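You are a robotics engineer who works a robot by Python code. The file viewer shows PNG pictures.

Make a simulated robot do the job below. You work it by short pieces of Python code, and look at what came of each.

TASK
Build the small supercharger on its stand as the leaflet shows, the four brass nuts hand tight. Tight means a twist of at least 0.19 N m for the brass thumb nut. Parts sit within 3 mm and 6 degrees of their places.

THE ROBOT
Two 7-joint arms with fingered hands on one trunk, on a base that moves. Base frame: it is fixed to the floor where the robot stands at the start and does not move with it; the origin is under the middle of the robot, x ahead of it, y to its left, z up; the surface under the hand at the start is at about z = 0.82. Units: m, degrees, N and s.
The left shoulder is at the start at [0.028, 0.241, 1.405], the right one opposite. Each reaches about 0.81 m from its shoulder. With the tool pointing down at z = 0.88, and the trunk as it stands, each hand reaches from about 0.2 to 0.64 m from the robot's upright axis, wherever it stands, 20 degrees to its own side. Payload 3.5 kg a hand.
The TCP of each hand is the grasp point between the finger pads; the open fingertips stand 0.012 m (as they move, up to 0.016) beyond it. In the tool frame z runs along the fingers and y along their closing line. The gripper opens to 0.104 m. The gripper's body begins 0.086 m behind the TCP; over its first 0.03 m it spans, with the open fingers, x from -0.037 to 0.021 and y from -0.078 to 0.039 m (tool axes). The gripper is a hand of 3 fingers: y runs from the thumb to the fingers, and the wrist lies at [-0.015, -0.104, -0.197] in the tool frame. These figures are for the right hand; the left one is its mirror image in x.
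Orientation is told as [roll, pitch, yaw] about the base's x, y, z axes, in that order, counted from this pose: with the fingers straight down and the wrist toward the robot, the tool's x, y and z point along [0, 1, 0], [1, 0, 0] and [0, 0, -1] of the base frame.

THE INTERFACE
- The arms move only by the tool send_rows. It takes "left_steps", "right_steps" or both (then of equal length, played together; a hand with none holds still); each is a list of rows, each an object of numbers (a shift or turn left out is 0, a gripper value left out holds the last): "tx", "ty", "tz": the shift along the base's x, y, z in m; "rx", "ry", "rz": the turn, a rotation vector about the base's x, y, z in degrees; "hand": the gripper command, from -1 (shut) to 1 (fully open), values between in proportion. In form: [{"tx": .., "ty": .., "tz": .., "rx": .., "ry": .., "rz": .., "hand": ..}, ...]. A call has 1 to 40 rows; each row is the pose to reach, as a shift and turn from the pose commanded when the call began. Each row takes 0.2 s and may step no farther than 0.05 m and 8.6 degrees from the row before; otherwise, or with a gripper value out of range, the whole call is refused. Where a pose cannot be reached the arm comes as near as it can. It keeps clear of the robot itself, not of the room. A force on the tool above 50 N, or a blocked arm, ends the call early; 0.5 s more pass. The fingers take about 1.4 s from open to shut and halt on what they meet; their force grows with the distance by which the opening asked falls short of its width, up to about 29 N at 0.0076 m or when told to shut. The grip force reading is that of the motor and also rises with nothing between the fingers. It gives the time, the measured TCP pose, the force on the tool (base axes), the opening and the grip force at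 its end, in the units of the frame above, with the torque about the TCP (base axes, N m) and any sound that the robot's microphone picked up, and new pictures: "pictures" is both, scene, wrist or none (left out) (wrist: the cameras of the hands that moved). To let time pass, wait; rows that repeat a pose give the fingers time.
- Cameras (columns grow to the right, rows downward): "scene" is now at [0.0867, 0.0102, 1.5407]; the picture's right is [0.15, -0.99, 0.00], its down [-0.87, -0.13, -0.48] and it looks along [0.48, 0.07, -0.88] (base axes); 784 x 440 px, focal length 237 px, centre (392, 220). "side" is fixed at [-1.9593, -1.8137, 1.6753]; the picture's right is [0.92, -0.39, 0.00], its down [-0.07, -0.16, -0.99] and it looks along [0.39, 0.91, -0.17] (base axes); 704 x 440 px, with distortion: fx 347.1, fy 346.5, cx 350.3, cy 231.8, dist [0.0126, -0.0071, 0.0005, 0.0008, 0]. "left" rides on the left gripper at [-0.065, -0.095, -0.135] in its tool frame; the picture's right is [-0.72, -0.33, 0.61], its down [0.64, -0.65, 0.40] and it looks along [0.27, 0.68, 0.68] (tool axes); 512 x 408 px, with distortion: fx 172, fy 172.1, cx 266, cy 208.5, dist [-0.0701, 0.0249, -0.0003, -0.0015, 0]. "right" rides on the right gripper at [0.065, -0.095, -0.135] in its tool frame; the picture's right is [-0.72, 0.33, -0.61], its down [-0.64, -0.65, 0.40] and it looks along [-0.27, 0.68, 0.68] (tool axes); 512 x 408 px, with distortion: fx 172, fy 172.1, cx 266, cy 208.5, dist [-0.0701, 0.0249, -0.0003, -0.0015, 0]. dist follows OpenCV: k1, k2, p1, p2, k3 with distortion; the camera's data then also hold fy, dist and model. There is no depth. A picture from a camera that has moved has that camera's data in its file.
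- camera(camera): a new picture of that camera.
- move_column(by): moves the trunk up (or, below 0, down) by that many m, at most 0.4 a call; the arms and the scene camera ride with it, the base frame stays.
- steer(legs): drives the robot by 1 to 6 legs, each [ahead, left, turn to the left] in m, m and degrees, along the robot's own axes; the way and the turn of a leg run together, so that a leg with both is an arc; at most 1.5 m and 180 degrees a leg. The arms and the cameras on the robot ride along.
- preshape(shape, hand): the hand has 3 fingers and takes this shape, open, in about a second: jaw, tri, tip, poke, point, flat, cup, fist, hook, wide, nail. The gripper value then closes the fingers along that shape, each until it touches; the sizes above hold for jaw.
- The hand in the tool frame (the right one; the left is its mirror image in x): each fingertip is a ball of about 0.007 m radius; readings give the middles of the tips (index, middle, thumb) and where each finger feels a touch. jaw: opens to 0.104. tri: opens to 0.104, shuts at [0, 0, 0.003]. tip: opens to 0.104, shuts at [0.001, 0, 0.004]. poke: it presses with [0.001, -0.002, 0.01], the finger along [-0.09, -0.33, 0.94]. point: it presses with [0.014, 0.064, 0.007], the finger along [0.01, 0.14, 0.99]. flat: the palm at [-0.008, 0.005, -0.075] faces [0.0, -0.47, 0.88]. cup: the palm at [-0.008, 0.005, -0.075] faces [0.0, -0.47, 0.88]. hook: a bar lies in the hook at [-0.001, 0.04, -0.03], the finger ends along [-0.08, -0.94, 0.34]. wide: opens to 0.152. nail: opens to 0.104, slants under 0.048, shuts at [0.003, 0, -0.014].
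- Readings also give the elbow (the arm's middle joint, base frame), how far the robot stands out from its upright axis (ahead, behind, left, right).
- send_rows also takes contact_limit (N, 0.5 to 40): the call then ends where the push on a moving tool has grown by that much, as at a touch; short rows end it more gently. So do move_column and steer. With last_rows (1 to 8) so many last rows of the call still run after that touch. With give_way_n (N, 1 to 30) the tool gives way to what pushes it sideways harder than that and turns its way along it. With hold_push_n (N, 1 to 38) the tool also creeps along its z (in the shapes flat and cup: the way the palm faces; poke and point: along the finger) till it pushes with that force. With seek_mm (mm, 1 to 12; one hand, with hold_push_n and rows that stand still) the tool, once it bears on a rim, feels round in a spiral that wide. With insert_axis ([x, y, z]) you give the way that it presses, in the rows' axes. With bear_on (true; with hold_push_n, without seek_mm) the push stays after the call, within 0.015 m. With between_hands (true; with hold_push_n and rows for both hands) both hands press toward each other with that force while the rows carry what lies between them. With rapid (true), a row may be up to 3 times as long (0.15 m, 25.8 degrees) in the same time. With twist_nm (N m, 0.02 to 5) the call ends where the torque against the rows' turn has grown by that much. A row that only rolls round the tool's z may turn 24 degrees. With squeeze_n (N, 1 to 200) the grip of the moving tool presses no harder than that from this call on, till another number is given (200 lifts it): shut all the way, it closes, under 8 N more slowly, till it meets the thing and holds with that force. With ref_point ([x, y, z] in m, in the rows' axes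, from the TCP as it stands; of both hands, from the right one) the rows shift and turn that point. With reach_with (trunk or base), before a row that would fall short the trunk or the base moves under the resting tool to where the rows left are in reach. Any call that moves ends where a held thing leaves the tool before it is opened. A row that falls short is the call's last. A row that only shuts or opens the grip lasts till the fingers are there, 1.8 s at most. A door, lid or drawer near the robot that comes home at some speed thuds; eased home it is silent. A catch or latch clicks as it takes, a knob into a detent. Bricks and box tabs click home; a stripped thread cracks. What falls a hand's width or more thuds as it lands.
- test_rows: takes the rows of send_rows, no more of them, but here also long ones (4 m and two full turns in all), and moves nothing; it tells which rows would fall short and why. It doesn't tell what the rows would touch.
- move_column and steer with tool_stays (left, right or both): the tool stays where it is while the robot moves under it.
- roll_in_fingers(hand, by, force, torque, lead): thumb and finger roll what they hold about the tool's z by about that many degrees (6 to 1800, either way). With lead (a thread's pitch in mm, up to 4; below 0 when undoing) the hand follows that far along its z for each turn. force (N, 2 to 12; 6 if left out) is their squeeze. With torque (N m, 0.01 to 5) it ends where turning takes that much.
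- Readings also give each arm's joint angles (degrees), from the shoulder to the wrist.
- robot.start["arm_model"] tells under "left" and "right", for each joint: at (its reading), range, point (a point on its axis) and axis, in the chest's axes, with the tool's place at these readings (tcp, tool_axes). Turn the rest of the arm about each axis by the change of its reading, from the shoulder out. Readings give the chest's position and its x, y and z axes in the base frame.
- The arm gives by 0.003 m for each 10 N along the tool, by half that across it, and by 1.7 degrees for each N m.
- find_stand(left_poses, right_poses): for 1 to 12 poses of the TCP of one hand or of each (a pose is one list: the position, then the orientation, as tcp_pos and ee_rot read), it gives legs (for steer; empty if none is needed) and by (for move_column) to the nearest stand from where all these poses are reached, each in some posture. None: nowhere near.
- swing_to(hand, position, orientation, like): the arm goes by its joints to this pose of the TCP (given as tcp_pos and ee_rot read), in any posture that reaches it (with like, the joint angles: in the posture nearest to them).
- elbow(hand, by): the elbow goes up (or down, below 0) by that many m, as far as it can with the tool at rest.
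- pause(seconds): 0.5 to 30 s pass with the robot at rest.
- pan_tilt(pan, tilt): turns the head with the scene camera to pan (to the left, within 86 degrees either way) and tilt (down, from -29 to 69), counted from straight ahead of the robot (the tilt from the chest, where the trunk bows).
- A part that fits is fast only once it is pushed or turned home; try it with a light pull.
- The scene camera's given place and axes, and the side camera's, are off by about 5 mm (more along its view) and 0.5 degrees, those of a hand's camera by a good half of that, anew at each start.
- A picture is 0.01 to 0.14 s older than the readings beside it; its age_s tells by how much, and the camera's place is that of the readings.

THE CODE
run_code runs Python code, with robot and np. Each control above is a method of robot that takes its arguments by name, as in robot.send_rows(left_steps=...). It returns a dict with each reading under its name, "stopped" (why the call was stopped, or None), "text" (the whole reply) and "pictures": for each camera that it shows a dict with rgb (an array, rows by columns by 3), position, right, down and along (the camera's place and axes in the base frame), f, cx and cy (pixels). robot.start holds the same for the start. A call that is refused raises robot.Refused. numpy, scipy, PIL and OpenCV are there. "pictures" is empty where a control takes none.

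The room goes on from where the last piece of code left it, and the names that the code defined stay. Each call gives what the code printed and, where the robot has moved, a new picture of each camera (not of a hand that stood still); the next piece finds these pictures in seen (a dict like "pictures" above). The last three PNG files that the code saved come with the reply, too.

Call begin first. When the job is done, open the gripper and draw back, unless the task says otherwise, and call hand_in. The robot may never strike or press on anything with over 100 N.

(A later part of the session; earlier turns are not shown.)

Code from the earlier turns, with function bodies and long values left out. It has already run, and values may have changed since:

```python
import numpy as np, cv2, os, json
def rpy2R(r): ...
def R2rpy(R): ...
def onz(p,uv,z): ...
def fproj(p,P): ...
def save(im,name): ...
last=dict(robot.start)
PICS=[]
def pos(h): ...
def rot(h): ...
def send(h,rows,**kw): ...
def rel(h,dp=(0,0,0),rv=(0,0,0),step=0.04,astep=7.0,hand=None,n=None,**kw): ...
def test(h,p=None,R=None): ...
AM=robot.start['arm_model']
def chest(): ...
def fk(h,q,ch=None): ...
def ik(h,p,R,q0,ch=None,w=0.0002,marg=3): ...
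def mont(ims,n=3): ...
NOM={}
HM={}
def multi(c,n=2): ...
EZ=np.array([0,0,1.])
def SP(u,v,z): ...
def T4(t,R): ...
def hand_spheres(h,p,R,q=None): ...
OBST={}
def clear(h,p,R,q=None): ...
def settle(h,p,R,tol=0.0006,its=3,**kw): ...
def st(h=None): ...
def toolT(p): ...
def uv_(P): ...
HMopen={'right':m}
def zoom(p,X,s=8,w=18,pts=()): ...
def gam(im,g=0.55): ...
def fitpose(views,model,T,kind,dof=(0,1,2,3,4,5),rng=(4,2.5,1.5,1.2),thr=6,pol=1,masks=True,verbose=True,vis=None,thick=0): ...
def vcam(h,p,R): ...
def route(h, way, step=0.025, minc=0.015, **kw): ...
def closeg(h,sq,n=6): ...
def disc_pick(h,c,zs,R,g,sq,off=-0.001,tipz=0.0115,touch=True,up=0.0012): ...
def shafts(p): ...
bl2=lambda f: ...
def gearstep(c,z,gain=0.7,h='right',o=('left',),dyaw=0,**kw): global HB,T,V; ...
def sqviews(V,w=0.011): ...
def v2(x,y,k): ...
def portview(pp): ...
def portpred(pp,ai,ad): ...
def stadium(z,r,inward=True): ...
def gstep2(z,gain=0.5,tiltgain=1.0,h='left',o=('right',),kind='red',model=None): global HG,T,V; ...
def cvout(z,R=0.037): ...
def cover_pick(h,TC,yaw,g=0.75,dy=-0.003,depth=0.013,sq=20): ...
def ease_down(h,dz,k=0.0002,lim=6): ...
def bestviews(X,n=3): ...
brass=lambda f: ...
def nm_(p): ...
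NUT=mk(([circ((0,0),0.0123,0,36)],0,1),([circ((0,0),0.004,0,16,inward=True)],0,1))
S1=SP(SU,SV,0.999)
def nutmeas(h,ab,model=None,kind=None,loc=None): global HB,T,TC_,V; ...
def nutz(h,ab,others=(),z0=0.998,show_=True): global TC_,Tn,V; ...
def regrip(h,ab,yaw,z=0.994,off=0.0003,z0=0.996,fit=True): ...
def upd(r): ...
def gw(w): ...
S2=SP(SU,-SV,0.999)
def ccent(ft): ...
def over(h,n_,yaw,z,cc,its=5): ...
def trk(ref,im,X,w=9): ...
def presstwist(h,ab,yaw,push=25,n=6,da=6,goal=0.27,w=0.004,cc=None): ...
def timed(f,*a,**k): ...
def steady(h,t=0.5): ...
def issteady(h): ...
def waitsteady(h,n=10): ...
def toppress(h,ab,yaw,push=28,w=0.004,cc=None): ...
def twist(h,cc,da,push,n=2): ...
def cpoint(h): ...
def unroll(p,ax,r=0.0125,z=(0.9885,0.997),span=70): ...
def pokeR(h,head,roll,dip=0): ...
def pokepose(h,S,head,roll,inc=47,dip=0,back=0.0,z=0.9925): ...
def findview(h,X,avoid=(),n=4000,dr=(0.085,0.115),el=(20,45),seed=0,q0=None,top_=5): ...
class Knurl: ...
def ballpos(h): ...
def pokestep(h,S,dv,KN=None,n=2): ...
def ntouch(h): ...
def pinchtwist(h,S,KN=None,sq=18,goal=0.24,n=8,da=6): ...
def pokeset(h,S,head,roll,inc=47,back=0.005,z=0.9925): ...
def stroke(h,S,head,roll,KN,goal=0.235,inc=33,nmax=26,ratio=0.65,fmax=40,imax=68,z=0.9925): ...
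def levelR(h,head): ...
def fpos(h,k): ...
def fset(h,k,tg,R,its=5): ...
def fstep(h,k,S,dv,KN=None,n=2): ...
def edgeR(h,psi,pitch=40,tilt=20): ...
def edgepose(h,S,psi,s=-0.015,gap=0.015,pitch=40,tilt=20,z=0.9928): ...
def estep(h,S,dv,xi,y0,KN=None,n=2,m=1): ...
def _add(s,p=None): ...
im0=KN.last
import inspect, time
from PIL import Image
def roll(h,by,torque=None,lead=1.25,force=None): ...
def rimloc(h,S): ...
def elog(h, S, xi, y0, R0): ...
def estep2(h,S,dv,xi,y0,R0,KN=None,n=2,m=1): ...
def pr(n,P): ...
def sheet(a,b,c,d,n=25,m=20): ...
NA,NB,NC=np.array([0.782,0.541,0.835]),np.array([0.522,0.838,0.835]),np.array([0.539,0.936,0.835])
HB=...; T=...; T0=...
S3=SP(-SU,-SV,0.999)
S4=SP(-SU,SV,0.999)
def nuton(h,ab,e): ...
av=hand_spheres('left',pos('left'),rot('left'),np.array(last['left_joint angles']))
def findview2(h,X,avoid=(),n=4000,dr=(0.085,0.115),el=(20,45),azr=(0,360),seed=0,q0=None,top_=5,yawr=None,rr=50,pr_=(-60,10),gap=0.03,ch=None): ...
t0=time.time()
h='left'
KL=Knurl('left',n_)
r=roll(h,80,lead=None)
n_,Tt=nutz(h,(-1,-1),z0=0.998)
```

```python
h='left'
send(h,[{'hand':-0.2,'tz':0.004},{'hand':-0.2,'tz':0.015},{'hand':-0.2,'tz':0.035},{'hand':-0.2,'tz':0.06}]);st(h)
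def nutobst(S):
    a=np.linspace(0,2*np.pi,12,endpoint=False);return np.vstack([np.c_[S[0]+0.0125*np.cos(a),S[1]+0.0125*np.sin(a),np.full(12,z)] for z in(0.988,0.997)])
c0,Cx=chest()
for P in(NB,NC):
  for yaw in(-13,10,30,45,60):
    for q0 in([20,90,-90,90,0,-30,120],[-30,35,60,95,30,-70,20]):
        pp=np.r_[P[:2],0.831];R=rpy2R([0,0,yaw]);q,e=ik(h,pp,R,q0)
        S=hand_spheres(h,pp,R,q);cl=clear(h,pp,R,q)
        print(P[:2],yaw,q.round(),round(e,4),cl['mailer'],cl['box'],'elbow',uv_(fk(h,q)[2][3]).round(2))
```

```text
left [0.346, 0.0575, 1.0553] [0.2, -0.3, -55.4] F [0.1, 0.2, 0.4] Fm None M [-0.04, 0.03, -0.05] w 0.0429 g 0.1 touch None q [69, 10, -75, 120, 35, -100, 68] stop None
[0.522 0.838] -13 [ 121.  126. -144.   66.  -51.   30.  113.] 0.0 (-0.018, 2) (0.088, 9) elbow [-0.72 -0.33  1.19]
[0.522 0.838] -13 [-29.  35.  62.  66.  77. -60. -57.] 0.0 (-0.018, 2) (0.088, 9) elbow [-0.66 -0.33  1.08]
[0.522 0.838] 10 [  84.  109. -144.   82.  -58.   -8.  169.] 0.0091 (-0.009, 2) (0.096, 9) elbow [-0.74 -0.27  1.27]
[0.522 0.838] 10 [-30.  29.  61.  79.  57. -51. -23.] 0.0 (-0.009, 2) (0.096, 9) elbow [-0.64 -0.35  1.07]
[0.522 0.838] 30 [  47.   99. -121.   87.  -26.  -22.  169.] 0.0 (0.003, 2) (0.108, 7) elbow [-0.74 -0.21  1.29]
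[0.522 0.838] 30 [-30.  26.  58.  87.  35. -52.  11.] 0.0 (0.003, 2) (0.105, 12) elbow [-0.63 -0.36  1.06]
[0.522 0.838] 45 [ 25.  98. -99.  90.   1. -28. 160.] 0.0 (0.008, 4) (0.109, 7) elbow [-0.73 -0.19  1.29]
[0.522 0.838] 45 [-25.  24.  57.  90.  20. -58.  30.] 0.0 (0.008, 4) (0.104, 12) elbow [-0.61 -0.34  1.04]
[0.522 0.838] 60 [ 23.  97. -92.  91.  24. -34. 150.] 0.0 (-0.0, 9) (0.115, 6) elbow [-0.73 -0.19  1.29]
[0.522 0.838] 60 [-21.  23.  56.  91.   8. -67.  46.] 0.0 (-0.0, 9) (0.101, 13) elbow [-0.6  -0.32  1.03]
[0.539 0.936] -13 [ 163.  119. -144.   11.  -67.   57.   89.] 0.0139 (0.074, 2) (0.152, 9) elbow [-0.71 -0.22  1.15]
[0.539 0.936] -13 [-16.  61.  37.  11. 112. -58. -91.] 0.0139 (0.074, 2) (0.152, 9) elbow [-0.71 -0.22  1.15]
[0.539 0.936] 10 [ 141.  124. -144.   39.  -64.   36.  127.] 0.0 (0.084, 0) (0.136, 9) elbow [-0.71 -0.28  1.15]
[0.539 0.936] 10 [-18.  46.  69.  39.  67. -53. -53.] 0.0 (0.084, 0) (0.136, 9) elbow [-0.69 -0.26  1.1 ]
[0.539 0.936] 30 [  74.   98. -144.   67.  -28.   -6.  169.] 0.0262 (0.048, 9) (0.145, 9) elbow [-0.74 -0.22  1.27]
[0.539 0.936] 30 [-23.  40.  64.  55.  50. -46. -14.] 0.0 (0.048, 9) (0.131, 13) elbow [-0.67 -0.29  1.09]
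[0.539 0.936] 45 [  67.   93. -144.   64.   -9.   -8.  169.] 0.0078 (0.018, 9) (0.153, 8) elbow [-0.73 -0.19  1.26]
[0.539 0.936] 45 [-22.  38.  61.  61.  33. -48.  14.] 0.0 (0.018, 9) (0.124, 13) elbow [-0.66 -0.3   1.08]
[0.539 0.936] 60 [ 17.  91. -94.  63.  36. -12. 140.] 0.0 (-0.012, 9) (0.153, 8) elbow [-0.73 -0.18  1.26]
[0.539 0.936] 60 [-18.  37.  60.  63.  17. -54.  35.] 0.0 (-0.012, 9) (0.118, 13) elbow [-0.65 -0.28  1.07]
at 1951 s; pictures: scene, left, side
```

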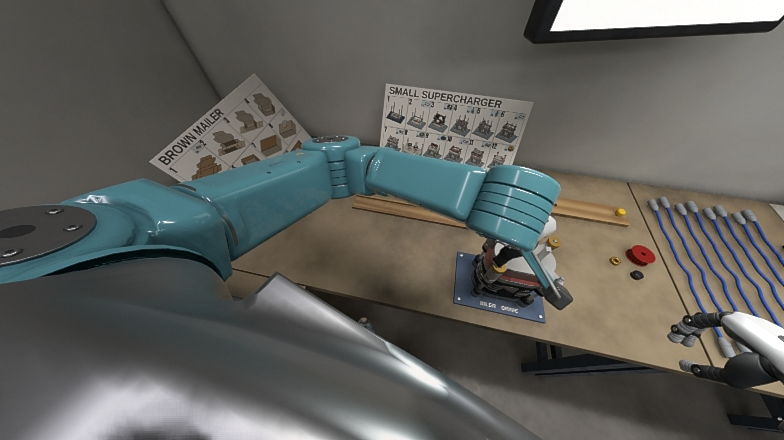

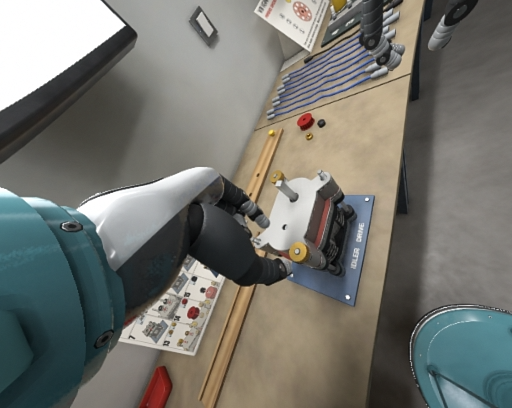

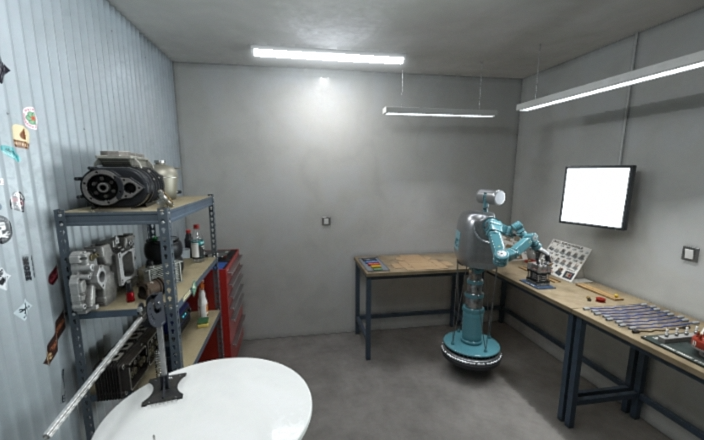

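```python
h='left'
OBST['nuts']=np.vstack([nutobst(S1),nutobst(S3)])
ok=route(h,[(SP(-0.30,0.02,1.10),[0,0,-25]),(SP(-0.55,-0.02,1.10),[0,0,5]),(SP(-0.72,-0.13,1.05),[0,0,25])],step=0.035);st(h);print(uv_(np.array(last['left_elbow'])))
if ok:
    print(test(h,SP(-0.90,-0.13,0.93),rpy2R([0,0,35]))[:600])
```

```text
reach? [0.433 0.221 1.089] 0.008 [  84.   42.  -78.  141.   53. -101.   89.]
reach? [0.448 0.248 1.094] 0.015 [ 109.   47. -102.  141.   62.  -86.   97.]
reach? [0.462 0.275 1.1  ] 0.02 [ 138.   43. -133.  141.   68.  -66.  104.]
reach? [0.465 0.306 1.1  ] 0.032 [ 148.   43. -144.  141.   72.  -60.  103.]
reach? [0.467 0.338 1.1  ] 0.042 [ 149.   52. -144.  141.   74.  -65.   97.]
reach? [0.469 0.37  1.1  ] 0.049 [ 150.   62. -144.  141.   75.  -71.   90.]
reach? [0.472 0.401 1.1  ] 0.055 [ 152.   74. -144.  141.   75.  -79.   83.]
reach? [0.474 0.433 1.1  ] 0.058 [ 157.   88. -144.  141.   74.  -88.   75.]
reach? [0.477 0.464 1.1  ] 0.058 [ 165.  104. -144.  141.   71. -100.   66.]
reach? [0.479 0.496 1.1  ] 0.056 [ 167.  117. -137.  141.   66. -110.   56.]
reach? [0.481 0.527 1.1  ] 0.05 [ 161.  124. -127.  141.   64. -112.   50.]
reach? [0.47  0.559 1.092] 0.051 [ 155.  132. -117.  141.   63. -112.   42.]
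reach? [0.459 0.591 1.083] 0.049 [ 153.  140. -109.  141.   61. -112.   34.]
reach? [0.447 0.623 1.075] 0.043 [129. 144. -99. 141.  66. -93.  37.]
reach? [0.436 0.655 1.067] 0.036 [ 80. 144. -90. 141.  67. -55.  55.]
reach? [0.425 0.686 1.058] 0.032 [ 18. 144. -92. 141. -32. -26. 169.]
reach? [0.413 0.718 1.05 ] 0.02 [ 18. 144. -97. 141. -32. -30. 169.]
worst (0.071, 'nuts', 0, array([0.361, 0.085, 1.061]))
>> left hand out of reach, approached as far as the arm can: row 7 (row 7: joint 4 at its end (1 is at the shoulder); short by 0.017 m and 2.0 degrees) |
goto err [0.0202 0.0439 0.0057] [ 0.3 -0.1  5.4]
route ended early
left [0.4422, 0.231, 1.0943] [-0.3, 0.0, -30.4] F [-1.1, 0.4, -0.3] Fm None M [0.02, -0.02, -0.02] w 0.0429 g 0.0 touch None q [80, 45, -74, 144, 52, -103, 89] stop None
[-0.559   0.001   1.2337]
at 1953 s; pictures: scene, left, side
```

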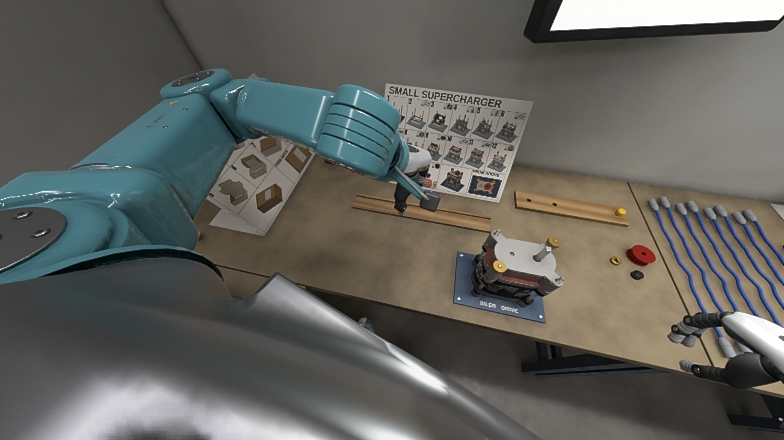

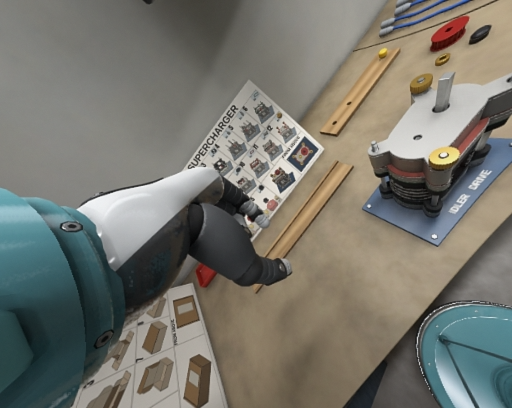

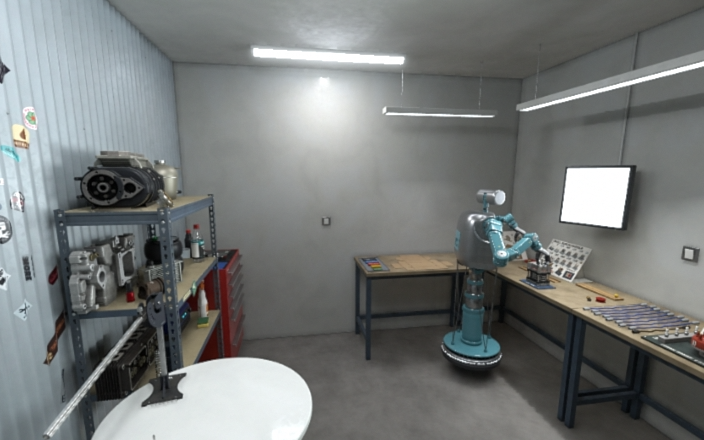

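```python
src=inspect.getsource(route).replace("if e>0.003: print('reach?',p.round(3),round(e,3),q.round())","if e>0.003: bad+=1;print('reach?',p.round(3),round(e,3),q.round())").replace("worst=(9,None)","worst=(9,None);bad=0").replace("if worst[0]<minc:","if worst[0]<minc or bad:")
exec(src)
print(route('right',[(np.array([0.09,-0.26,1.10]),[0,0,-45])],step=0.03));st('right')
print(route('left',[(SP(-0.27,0.08,1.0),[0,0,-30])],step=0.03));st('left')
r=upd(robot.steer(legs=[[0,0,23]]));print(r['stopped'],last['robot x, y, heading']);st();print(uv_(pos('left')),uv_(pos('right')),uv_(np.array(last['left_elbow'])))
```

```text
worst (0.181, 'stack', 0, array([ 0.172, -0.19 ,  1.044]))
goto err [-0.0004 -0.0003 -0.0031] [-0.1  0.1 -0.2]
True
right [0.0904, -0.2597, 1.1031] [0.1, 0.0, -44.8] F [0.6, 0.0, 0.2] Fm None M [0.02, -0.03, -0.02] w 0.022 g 0.1 touch None q [-16, 52, 51, 138, 60, -99, 25] stop None
worst (0.189, 'stack', 0, array([0.49 , 0.232, 1.031]))
goto err [0.0018 0.0012 0.0029] [ 0.1 -0.3 -0. ]
True
left [0.5121, 0.2307, 0.9971] [-0.2, 0.2, -30.0] F [0.0, 0.0, -0.6] Fm None M [-0.02, 0.02, 0.0] w 0.0429 g 0.1 touch None q [70, 51, -82, 129, 36, -83, 79] stop None
None [0.048, 0.2964, -8.0]
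left [0.5016, 0.4168, 0.9991] [-0.2, 0.1, -7.2] F [-0.4, 0.6, -0.1] Fm None M [0.0, 0.0, -0.01] w 0.0429 g 0.0 touch None q [70, 52, -82, 130, 36, -83, 79] stop None
right [0.3024, -0.1986, 1.1029] [-0.2, 0.1, -22.0] F [0.5, 0.6, -0.5] Fm None M [0.04, 0.01, 0.0] w 0.022 g 0.0 touch None q [-16, 52, 51, 138, 60, -99, 26] stop None
[-0.4471  0.0253  0.9991] [ 0.1977 -0.0264  1.1029] [-0.7048 -0.1973  1.2006]
at 1957 s; pictures: scene, right, left, side
```

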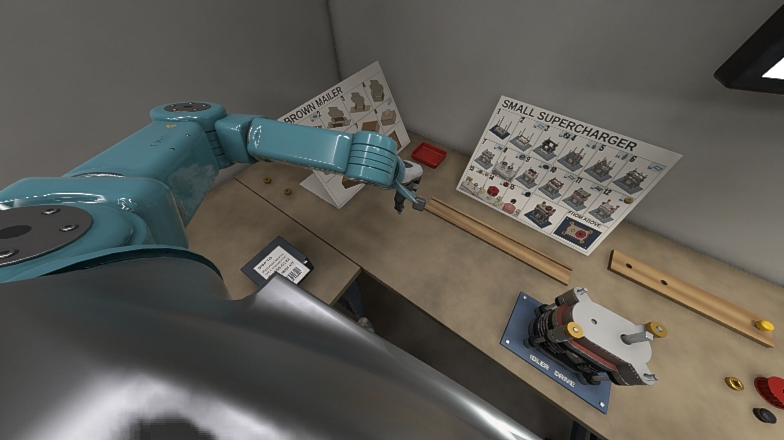

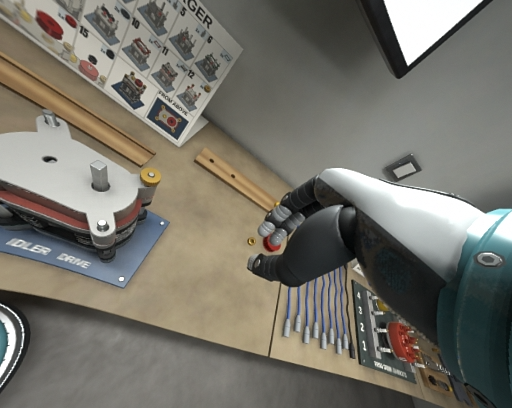

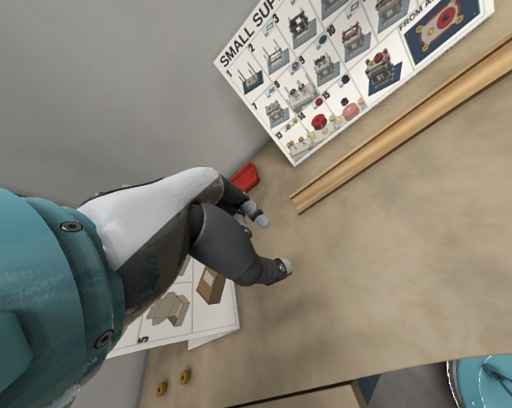

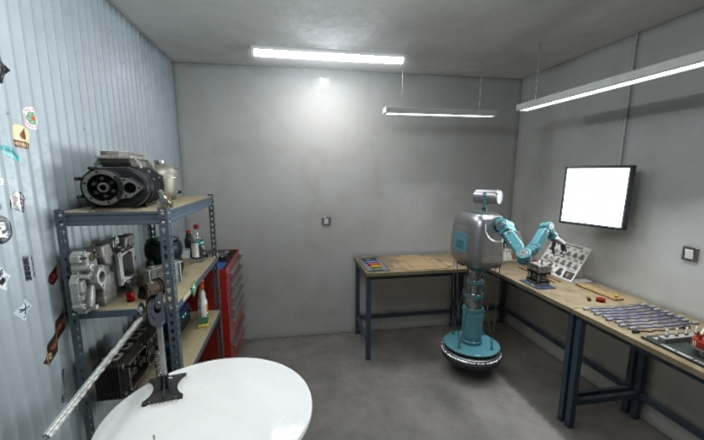

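```python
h='left';PS=multi('scene',3)
ok=route(h,[(SP(-0.60,-0.03,0.97),[0,0,15]),(SP(-0.73,-0.11,0.95),[0,0,35]),(SP(-0.90,-0.13,0.91),[0,0,40])],step=0.03);st(h);print(uv_(np.array(last['left_elbow'])))
if ok:
    p=multi(h,3);q=nm_(p);VB=[q]
    Image.fromarray(gam(p['rgb'],0.7)).resize((1536,1224),Image.LANCZOS).save('a.png')
```

```text
worst (0.059, 'mailer', 2, array([0.445, 0.694, 0.954]))
goto err [0.0011 0.0027 0.0017] [0.3 0.1 0.3]
goto err [-0.0029 -0.0011 -0.0012] [-0.2 -0.3 -0.1]
left [0.4555, 0.8942, 0.9098] [-0.3, 0.0, 40.0] F [-0.5, 0.0, 0.0] Fm None M [0.02, 0.0, -0.01] w 0.0429 g 0.0 touch None q [51, 98, -89, 96, 38, -32, 89] stop None
[-0.7685 -0.4052  1.2938]
at 1962 s; pictures: scene, left, side, a.png
```

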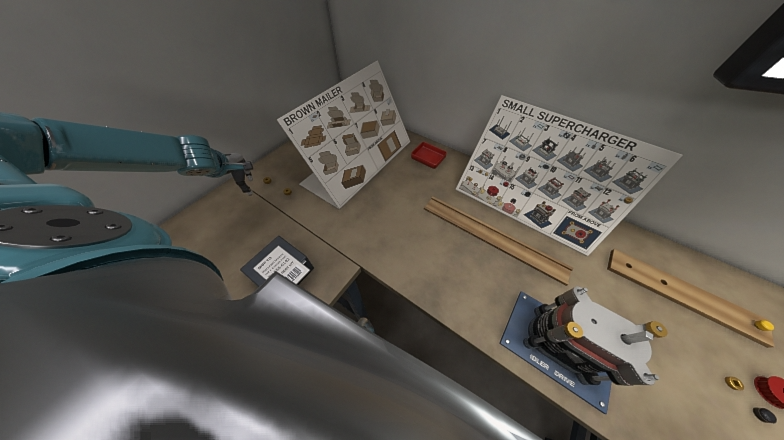

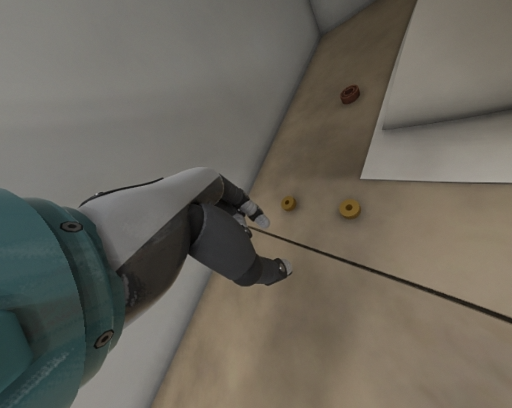

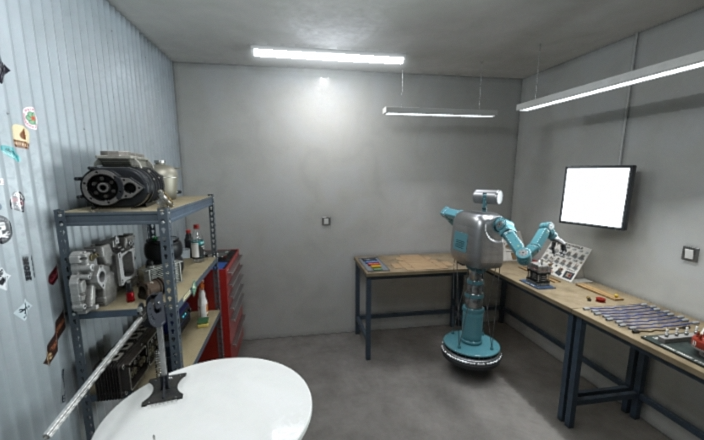

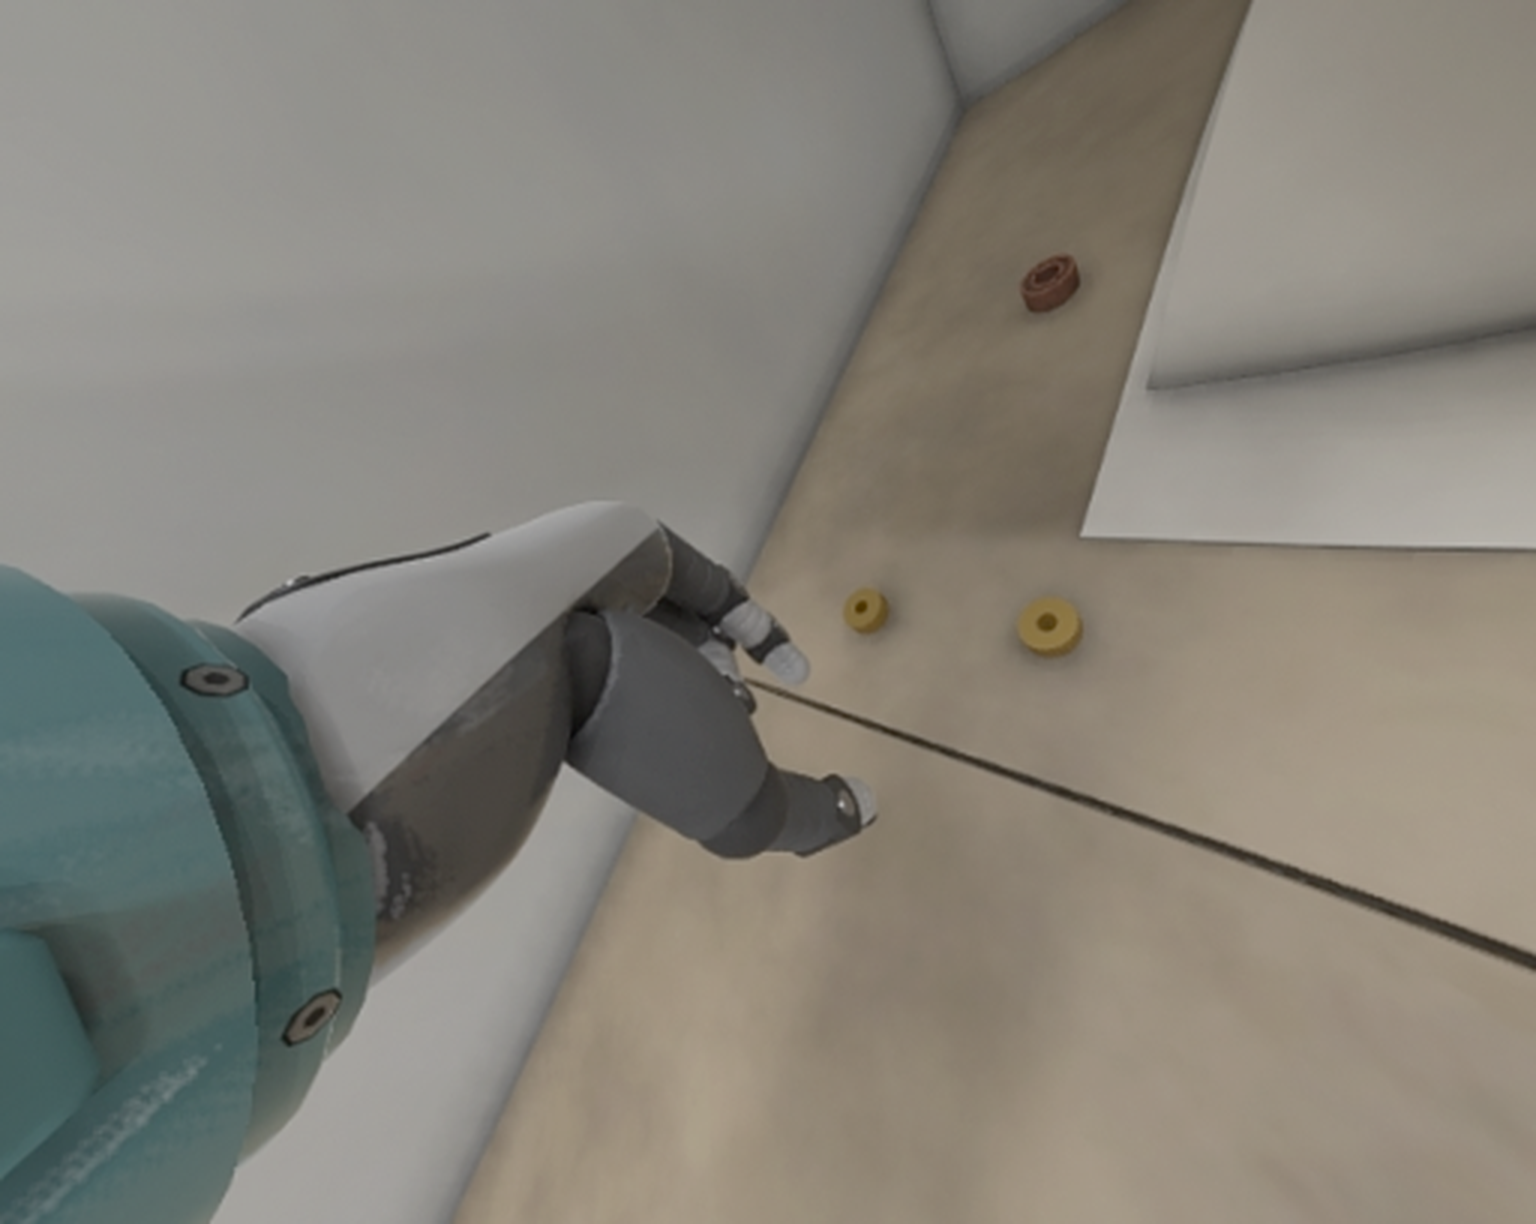

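```python
q=VB[0]
for n,uv,z in [('plate corner',(1080,536),0.821),('plate edge',(1530,548),0.821),('rib',(1148,388),0.822),('rib2',(1530,328),0.822),('ring',(1048,272),0.83)]: pr(n,onz(q,(np.array([uv])+0.5)/3-0.5,z))
TB=fitpose([q],NUT,T4(onz(q,np.array([[1046/3,622/3]]),0.835),np.eye(3)),brass,dof=(0,1),rng=(3,2,1.5));NB=TB[:3,3].copy()
TCc=fitpose([q],NUT,T4(onz(q,np.array([[861/3,607/3]]),0.835),np.eye(3)),brass,dof=(0,1),rng=(3,2,1.5));NC=TCc[:3,3].copy()
for n,uv,z in [('fl',(338,208),0.82),('tl',(277,121),1.08),('tr',(378,61),1.08),('fr',(410,144),0.82)]: pr(n,onz(PS,np.array([uv]),z))
OBST['mailer']=np.vstack([sheet(SP(-0.685,-0.012,0.82),SP(-0.685,0.417,0.82),SP(-0.836,0.417,1.08),SP(-0.836,-0.012,1.08),43,30),sheet(SP(-0.877,-0.012,0.822),SP(-0.877,0.417,0.822),SP(-0.69,0.417,0.822),SP(-0.69,-0.012,0.822),43,20),sheet(SP(-0.865,0.05,0.82),SP(-0.69,0.05,0.82),SP(-0.83,0.05,1.07),SP(-0.835,0.05,1.07),15,25)])
for P in(NB,NC):
  for yaw in(10,25,35,45):
    pp=np.r_[P[:2],0.831];R=rpy2R([0,0,yaw]);qq,e=ik(h,pp,R,last[h+'_joint angles']);cl=clear(h,pp,R,qq);cl2=clear(h,pp+[0,0,0.04],R,qq)
    print(P[:2],yaw,qq.round(),round(e,4),cl['mailer'],cl2['mailer'])
save(mont([gam(zoom(q,t[:3,3],s=10,w=25,pts=NUT[0]+t[:3,3]),0.7) for t in(TB,TCc)],2),'a.png')
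```

```text
plate corner [0.572 0.832 0.821] uv [-0.867 -0.002  0.821]
plate edge [0.543 0.711 0.821] uv [-0.743 -0.003  0.821]
rib [0.651 0.801 0.822] uv [-0.856  0.082  0.822]
rib2 [0.624 0.699 0.822] uv [-0.75   0.08   0.822]
ring [0.763 0.849 0.83 ] uv [-0.928  0.18   0.83 ]
pos [0.5219 0.841  0.835 ] yaw 90.00 tilt(x,y) 0.00 0.00 uv [-864.5  -52.8] n [52] mad 0.19 sd [0.07 0.07]
pos [0.5384 0.9383 0.835 ] yaw 90.00 tilt(x,y) 0.00 0.00 uv [-963.   -59.3] n [46] mad 0.31 sd [0.22 0.24]
fl [0.53  0.659 0.82 ] uv [-0.689 -0.003  0.82 ]
tl [0.556 0.794 1.08 ] uv [-0.827 -0.009  1.08 ]
tr [0.971 0.702 1.08 ] uv [-0.833  0.416  1.08 ]
fr [0.926 0.554 0.82 ] uv [-0.679  0.407  0.82 ]
[0.5219 0.841 ] 10 [  62.   80. -107.   75.   51.   -8.   55.] 0.0 (0.022, 0) (0.055, 2)
[0.5219 0.841 ] 25 [ 50.  80. -90.  80.  32. -23.  83.] 0.0 (0.023, 0) (0.055, 6)
[0.5219 0.841 ] 35 [ 49.  79. -89.  82.  31. -32.  92.] 0.0 (0.025, 0) (0.048, 6)
[0.5219 0.841 ] 45 [ 50.  77. -88.  83.  32. -41.  99.] 0.0 (0.02, 9) (0.033, 9)
[0.5384 0.9383] 10 [  63.   67. -121.   36.    9.   23.  108.] 0.0 (0.087, 0) (0.103, 9)
[0.5384 0.9383] 25 [ 42.  72. -76.  48. 102. -16.   5.] 0.0 (0.084, 9) (0.072, 9)
[0.5384 0.9383] 35 [ 50.  73. -89.  53.  73. -17.  46.] 0.0 (0.065, 9) (0.053, 9)
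[0.5384 0.9383] 45 [ 52.  72. -90.  55.  58. -24.  69.] 0.0 (0.051, 9) (0.036, 9)
at 1962 s; pictures: a.png
```

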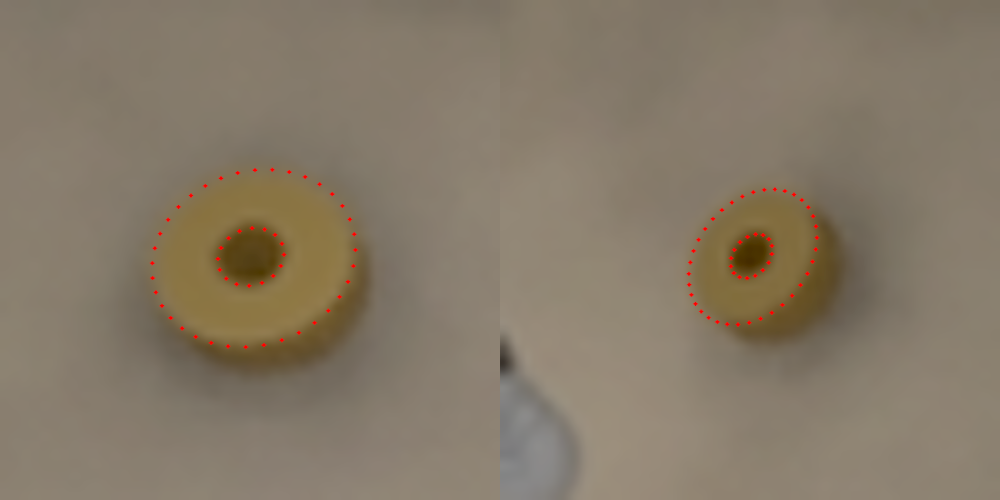

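```python
def nutpick(h,N,yaw):
    global T,HB
    if not route(h,[(np.r_[N[:2],0.875],[0,0,yaw])],step=0.02): return False
    q=nm_(multi(h,3));N=fitpose([q],NUT,T4(N,np.eye(3)),brass,dof=(0,1),rng=(4,3,2,1.5))[:3,3]
    p=disc_pick(h,N,0.8195,[0,0,yaw],-0.2,12,off=0.0003)
    if p is None: return False
    q=nm_(p);T0=fitpose([q],NUT,T4(N,np.eye(3)),brass,dof=(0,1),rng=(3,2,1.5));print('before closing',((np.linalg.inv(toolT(p))@T0)[:3,3]*1000).round(1))
    rel(h,[0,0,0.03],step=0.008);st(h)
    p=multi(h,2);q=nm_(p);Tt=toolT(p)
    T=fitpose([q],NUT,T4(Tt[:3,3]+[0,0,0.002],np.eye(3)),brass,dof=(0,1),rng=(3,2,1.5));HB=np.linalg.inv(Tt)@T;print(HB[:3,3]*1000)
    save(gam(zoom(q,T[:3,3],s=12,w=30,pts=NUT[0]+T[:3,3]),0.7),'a.png');return True
print(nutpick('left',NB,35))
for S in(S4,S2):
  for yaw in(-45,-60,-75):
    qq,e=ik(h,np.r_[S[:2],1.0],[0,0,yaw],[60,5,-70,80,20,-70,50]);print(yaw,qq.round(),round(e,4))
```

```text
worst (0.047, 'mailer', 6, array([0.522, 0.841, 0.875]))
pos [0.5225 0.8407 0.835 ] yaw 90.00 tilt(x,y) 0.00 0.00 uv [-864.3  -52.2] n [44] mad 0.34 sd [0.15 0.19]
settle [-0.0006 -0.0016 -0.0002]
left [0.5242, 0.8411, 0.8328] [-0.1, 0.1, 35.4] F [-0.9, -0.6, -0.1] Fm [-0.01, 0.05, 0.17] M [0.02, 0.01, 0.0] w 0.0175 g 7.5 touch None q [48, 79, -86, 82, 32, -33, 91] stop None
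[[-0.0009, 0.01, 0.0016], [0.01, -0.0028, -0.0557], [-0.0009, -0.0081, 0.001]]
False
-45 [ 70. -13. -82.  80.  35. -76.  53.] 0.0
-60 [ 70. -10. -80.  80.  43. -68.  36.] 0.0
-75 [ 72.  -9. -80.  76.  56. -61.  17.] 0.0
-45 [ 69. -20. -90.  84.  30. -70.  69.] 0.0518
-60 [ 71. -20. -90.  81.  37. -63.  54.] 0.0393
-75 [ 73. -20. -90.  78.  47. -55.  36.] 0.0313
at 1973 s; pictures: scene, left, side
```

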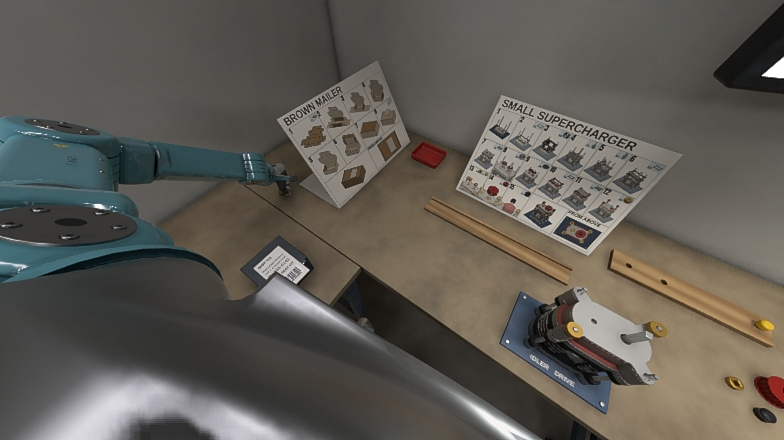

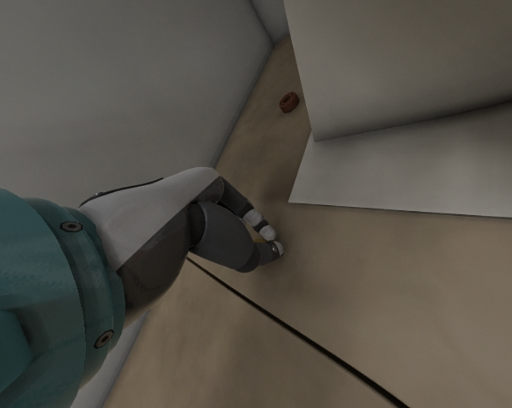

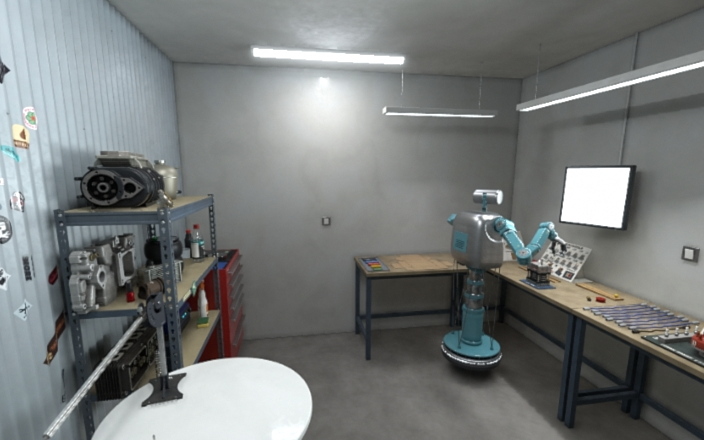

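```python
h='left'
pp=[x for x in PICS if x['h']=='left'][-1];q=nm_(pp);T0=fitpose([q],NUT,T4(NB,np.eye(3)),brass,dof=(0,1),rng=(3,2,1.5));print('before closing',((np.linalg.inv(toolT(pp))@T0)[:3,3]*1000).round(1),toolT(pp)[:3,3])
im0=gam(zoom(q,T0[:3,3],s=10,w=35,pts=NUT[0]+T0[:3,3]),0.7)
rel(h,[0,0,0.035],step=0.01);send(h,[{'hand':-0.2}]);st(h)
q=nm_(multi(h,3));save(mont([im0,gam(zoom(q,NB,s=10,w=35,pts=NUT[0]+NB),0.7)],2),'a.png')
```

```text
Traceback (most recent call last):
  File "code283", line 2, in <module>
    pp=[x for x in PICS if x['h']=='left'][-1];q=nm_(pp);T0=fitpose([q],NUT,T4(NB,np.eye(3)),brass,dof=(0,1),rng=(3,2,1.5));print('before closing',((np.linalg.inv(toolT(pp))@T0)[:3,3]*1000).round(1),toolT(pp)[:3,3])
                           ~^^^^^
KeyError: 'h'
at 1973 s; pictures: none, as the robot has not moved
```

```python
h='left'
pp=[x for x in PICS if x.get('h')=='left'][-1];q=nm_(pp);T0=fitpose([q],NUT,T4(NB,np.eye(3)),brass,dof=(0,1),rng=(3,2,1.5));print('before closing',((np.linalg.inv(toolT(pp))@T0)[:3,3]*1000).round(1),toolT(pp)[:3,3])
im0=gam(zoom(q,T0[:3,3],s=10,w=35,pts=NUT[0]+T0[:3,3]),0.7)
rel(h,[0,0,0.035],step=0.01);send(h,[{'hand':-0.2}]);st(h)
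q=nm_(multi(h,3));save(mont([im0,gam(zoom(q,NB,s=10,w=35,pts=NUT[0]+NB),0.7)],2),'a.png')
```

```text
pos [0.5221 0.8409 0.835 ] yaw 90.00 tilt(x,y) 0.00 0.00 uv [-864.4  -52.6] n [34] mad 0.30 sd [0.13 0.16]
before closing [ 1.5 -0.9 -2.3] [0.5237 0.8402 0.8327]
>>  | stopped in row 1 (left hand): the held thing left the tool; the commanded pose is now the measured one
STOPPED: stopped in row 1 (left hand): the held thing left the tool; the commanded pose is now the measured one
left [0.5242, 0.8412, 0.8329] [-0.1, 0.1, 35.4] F [0.4, 0.4, -0.2] Fm [0.07, 0.02, 0.08] M [0.0, -0.01, -0.01] w 0.04 g 0.1 touch None q [48, 79, -86, 82, 32, -33, 91] stop None
at 1975 s; pictures: scene, left, side, a.png
```

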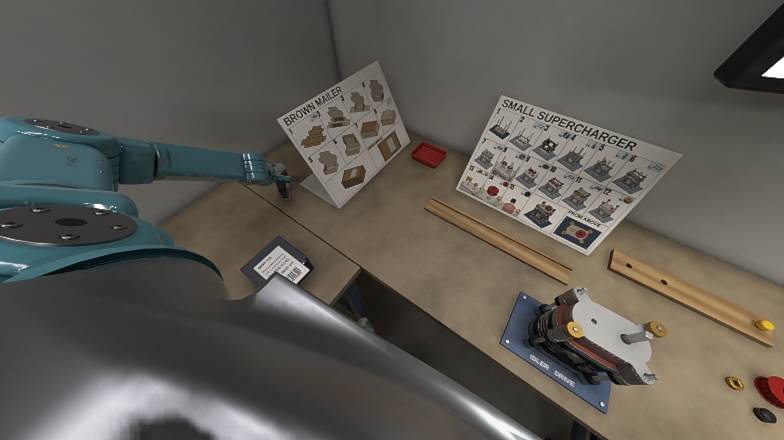

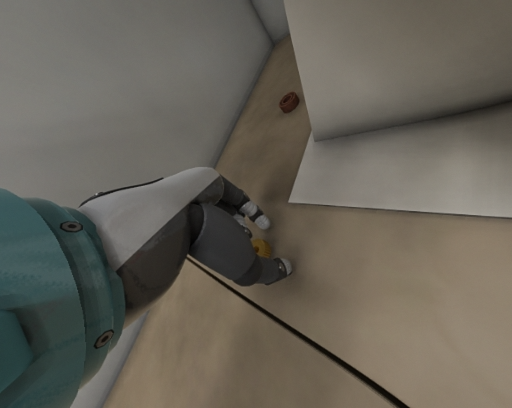

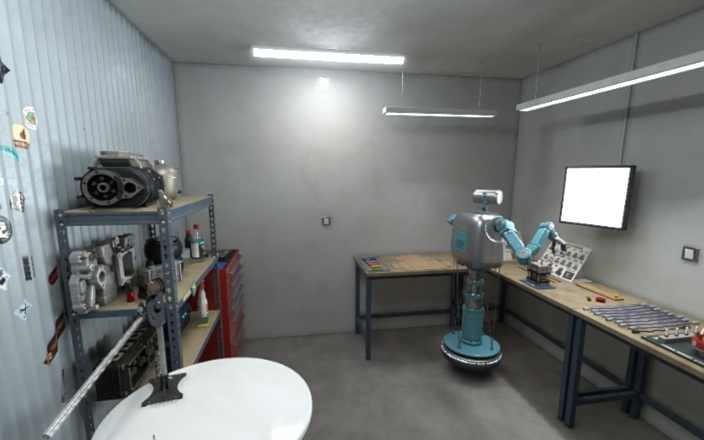

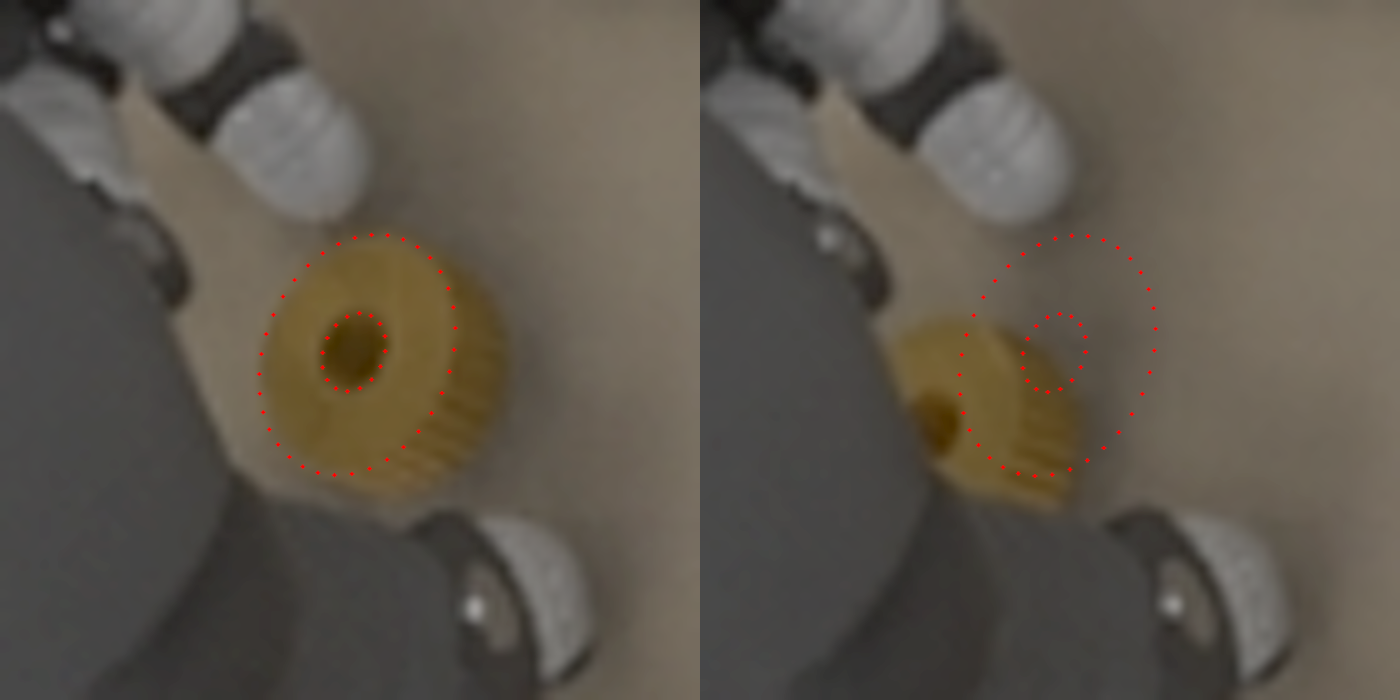

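```python
def tippick(h,N,yaw,model=None,kind=None,zt=0.8318,xo=-0.0011,g=-0.2,sq=12,hb=0.002,rg0=(5,3,2,1.5),tol=(0.0007,0.0015)):
    global T,HB
    model=NUT if model is None else model;kind=brass if kind is None else kind
    R=rpy2R([0,0,yaw]);send(h,[{'hand':g}])
    if not route(h,[(np.r_[N[:2],zt+0.04],[0,0,yaw])],step=0.02): return False
    q=nm_(multi(h,3));N=fitpose([q],model,T4(N,np.eye(3)),kind,dof=(0,1),rng=rg0)[:3,3]
    tg=np.r_[N[:2],zt]-R[:,0]*xo
    settle(h,tg+[0,0,0.02],R,tol=0.001,its=2,step=0.01)
    rel(h,[0,0,-0.017],step=0.005,contact_limit=4)
    if last['stopped']: st(h);return False
    for i in range(7):
        p=multi(h,2);Tt=toolT(p);q=nm_(p);T0=fitpose([q],model,T4(N,np.eye(3)),kind,dof=(0,1),rng=(3,2,1.5),verbose=False)
        v=(np.linalg.inv(Tt)@T0)[:3,3];dz=zt-Tt[2,3];print('in hand',(v*1000).round(1),'dz %.1f'%(dz*1000),last[h+'_wrist_force'])
        if abs(v[0]-xo)<tol[0] and abs(v[1])<tol[1] and abs(dz)<0.001: break
        rel(h,(R[:,0]*(v[0]-xo)+R[:,1]*v[1]+EZ*dz)*0.6)
    else: print('not settled');return False
    if not closeg(h,sq): return False
    rel(h,[0,0,0.03],step=0.008);st(h)
    p=multi(h,2);q=nm_(p);Tt=toolT(p)
    T=fitpose([q],model,T4(Tt[:3,3]+[0,0,-v[2] if hb is None else hb],np.eye(3)),kind,dof=(0,1),rng=(3,2,1.5));HB=np.linalg.inv(Tt)@T;print(HB[:3,3]*1000)
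    save(gam(zoom(q,T[:3,3],s=12,w=30,pts=model[0]+T[:3,3]),0.7),'a.png');return True
u0=fproj(q,np.array([NB]))[0];NB2=onz(q,np.array([u0+[-12,7.5]]),0.835);print(NB2)
rel(h,[0,0,0.04],step=0.01)
print(tippick(h,NB2,35))
```

```text
[0.5142 0.8554 0.835 ]
worst (0.049, 'mailer', 9, array([0.518, 0.848, 0.872]))
pos [0.5142 0.857  0.835 ] yaw 90.00 tilt(x,y) 0.00 0.00 uv [-878.2  -64.1] n [29] mad 0.36 sd [0.2  0.24]
in hand [-0.8 -0.3  0.4] dz -3.6 [0.6, 0.2, -0.6]
in hand [-1.3 -1.2 -3.7] dz 0.5 [-0.5, 0.5, -0.4]
left [0.5134, 0.8584, 0.8314] [-0.2, 0.1, 35.0] F [-0.1, -0.6, -0.4] Fm [-0.02, 0.12, 0.31] M [0.03, -0.02, -0.02] w 0.021 g 5.6 touch [[-0.0013, 0.0125, 0.0041], None, [-0.0015, -0.0121, 0.003]] q [46, 80, -85, 81, 32, -29, 90] stop None
[[-0.0005, 0.0173, 0.0047], [0.0088, -0.0037, -0.0565], [-0.0002, -0.0177, 0.0035]]
False
at 1986 s; pictures: scene, left, side
```

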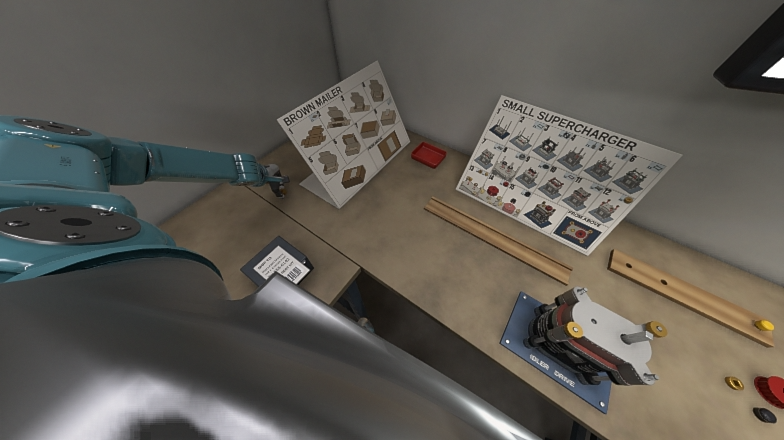

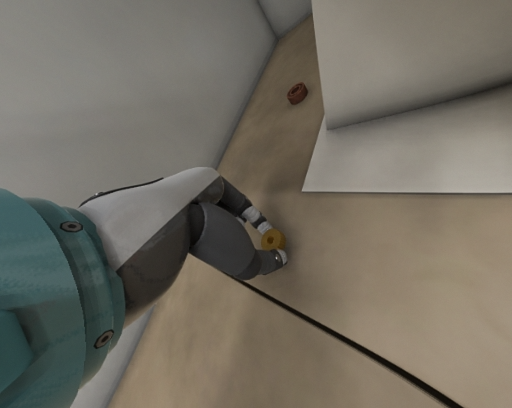

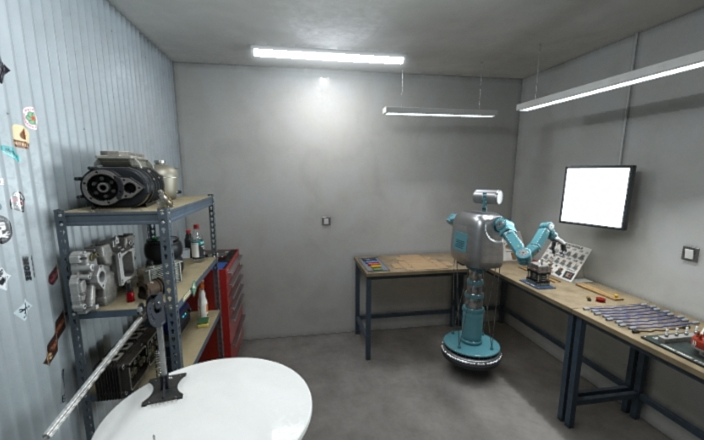

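```python
def liftcheck(h,model=None,kind=None,hb=0.002,dz=0.03):
    global T,HB
    model=NUT if model is None else model;kind=brass if kind is None else kind
    rel(h,[0,0,dz],step=0.008);st(h)
    p=multi(h,2);q=nm_(p);Tt=toolT(p)
    T=fitpose([q],model,T4(Tt[:3,3]+[0,0,hb],np.eye(3)),kind,dof=(0,1),rng=(3,2,1.5));HB=np.linalg.inv(Tt)@T;print(HB[:3,3]*1000)
    save(gam(zoom(q,T[:3,3],s=12,w=30,pts=model[0]+T[:3,3]),0.7),'a.png')
liftcheck('left',hb=0.0025)
```

```text
left [0.5136, 0.8577, 0.8636] [-0.2, 0.1, 35.0] F [-0.5, -0.3, -0.1] Fm None M [0.01, 0.05, -0.01] w 0.021 g 5.4 touch [[-0.0019, 0.0116, 0.004], None, [-0.0014, -0.0123, 0.0032]] q [48, 84, -84, 86, 36, -32, 86] stop None
pos [0.5138 0.8558 0.8654] yaw 90.00 tilt(x,y) 0.00 0.00 uv [-877.   -64.2] n [20] mad 0.36 sd [0.27 0.23]
[-1.6144 -0.5757 -2.4948]
at 1987 s; pictures: scene, left, side, a.png
```

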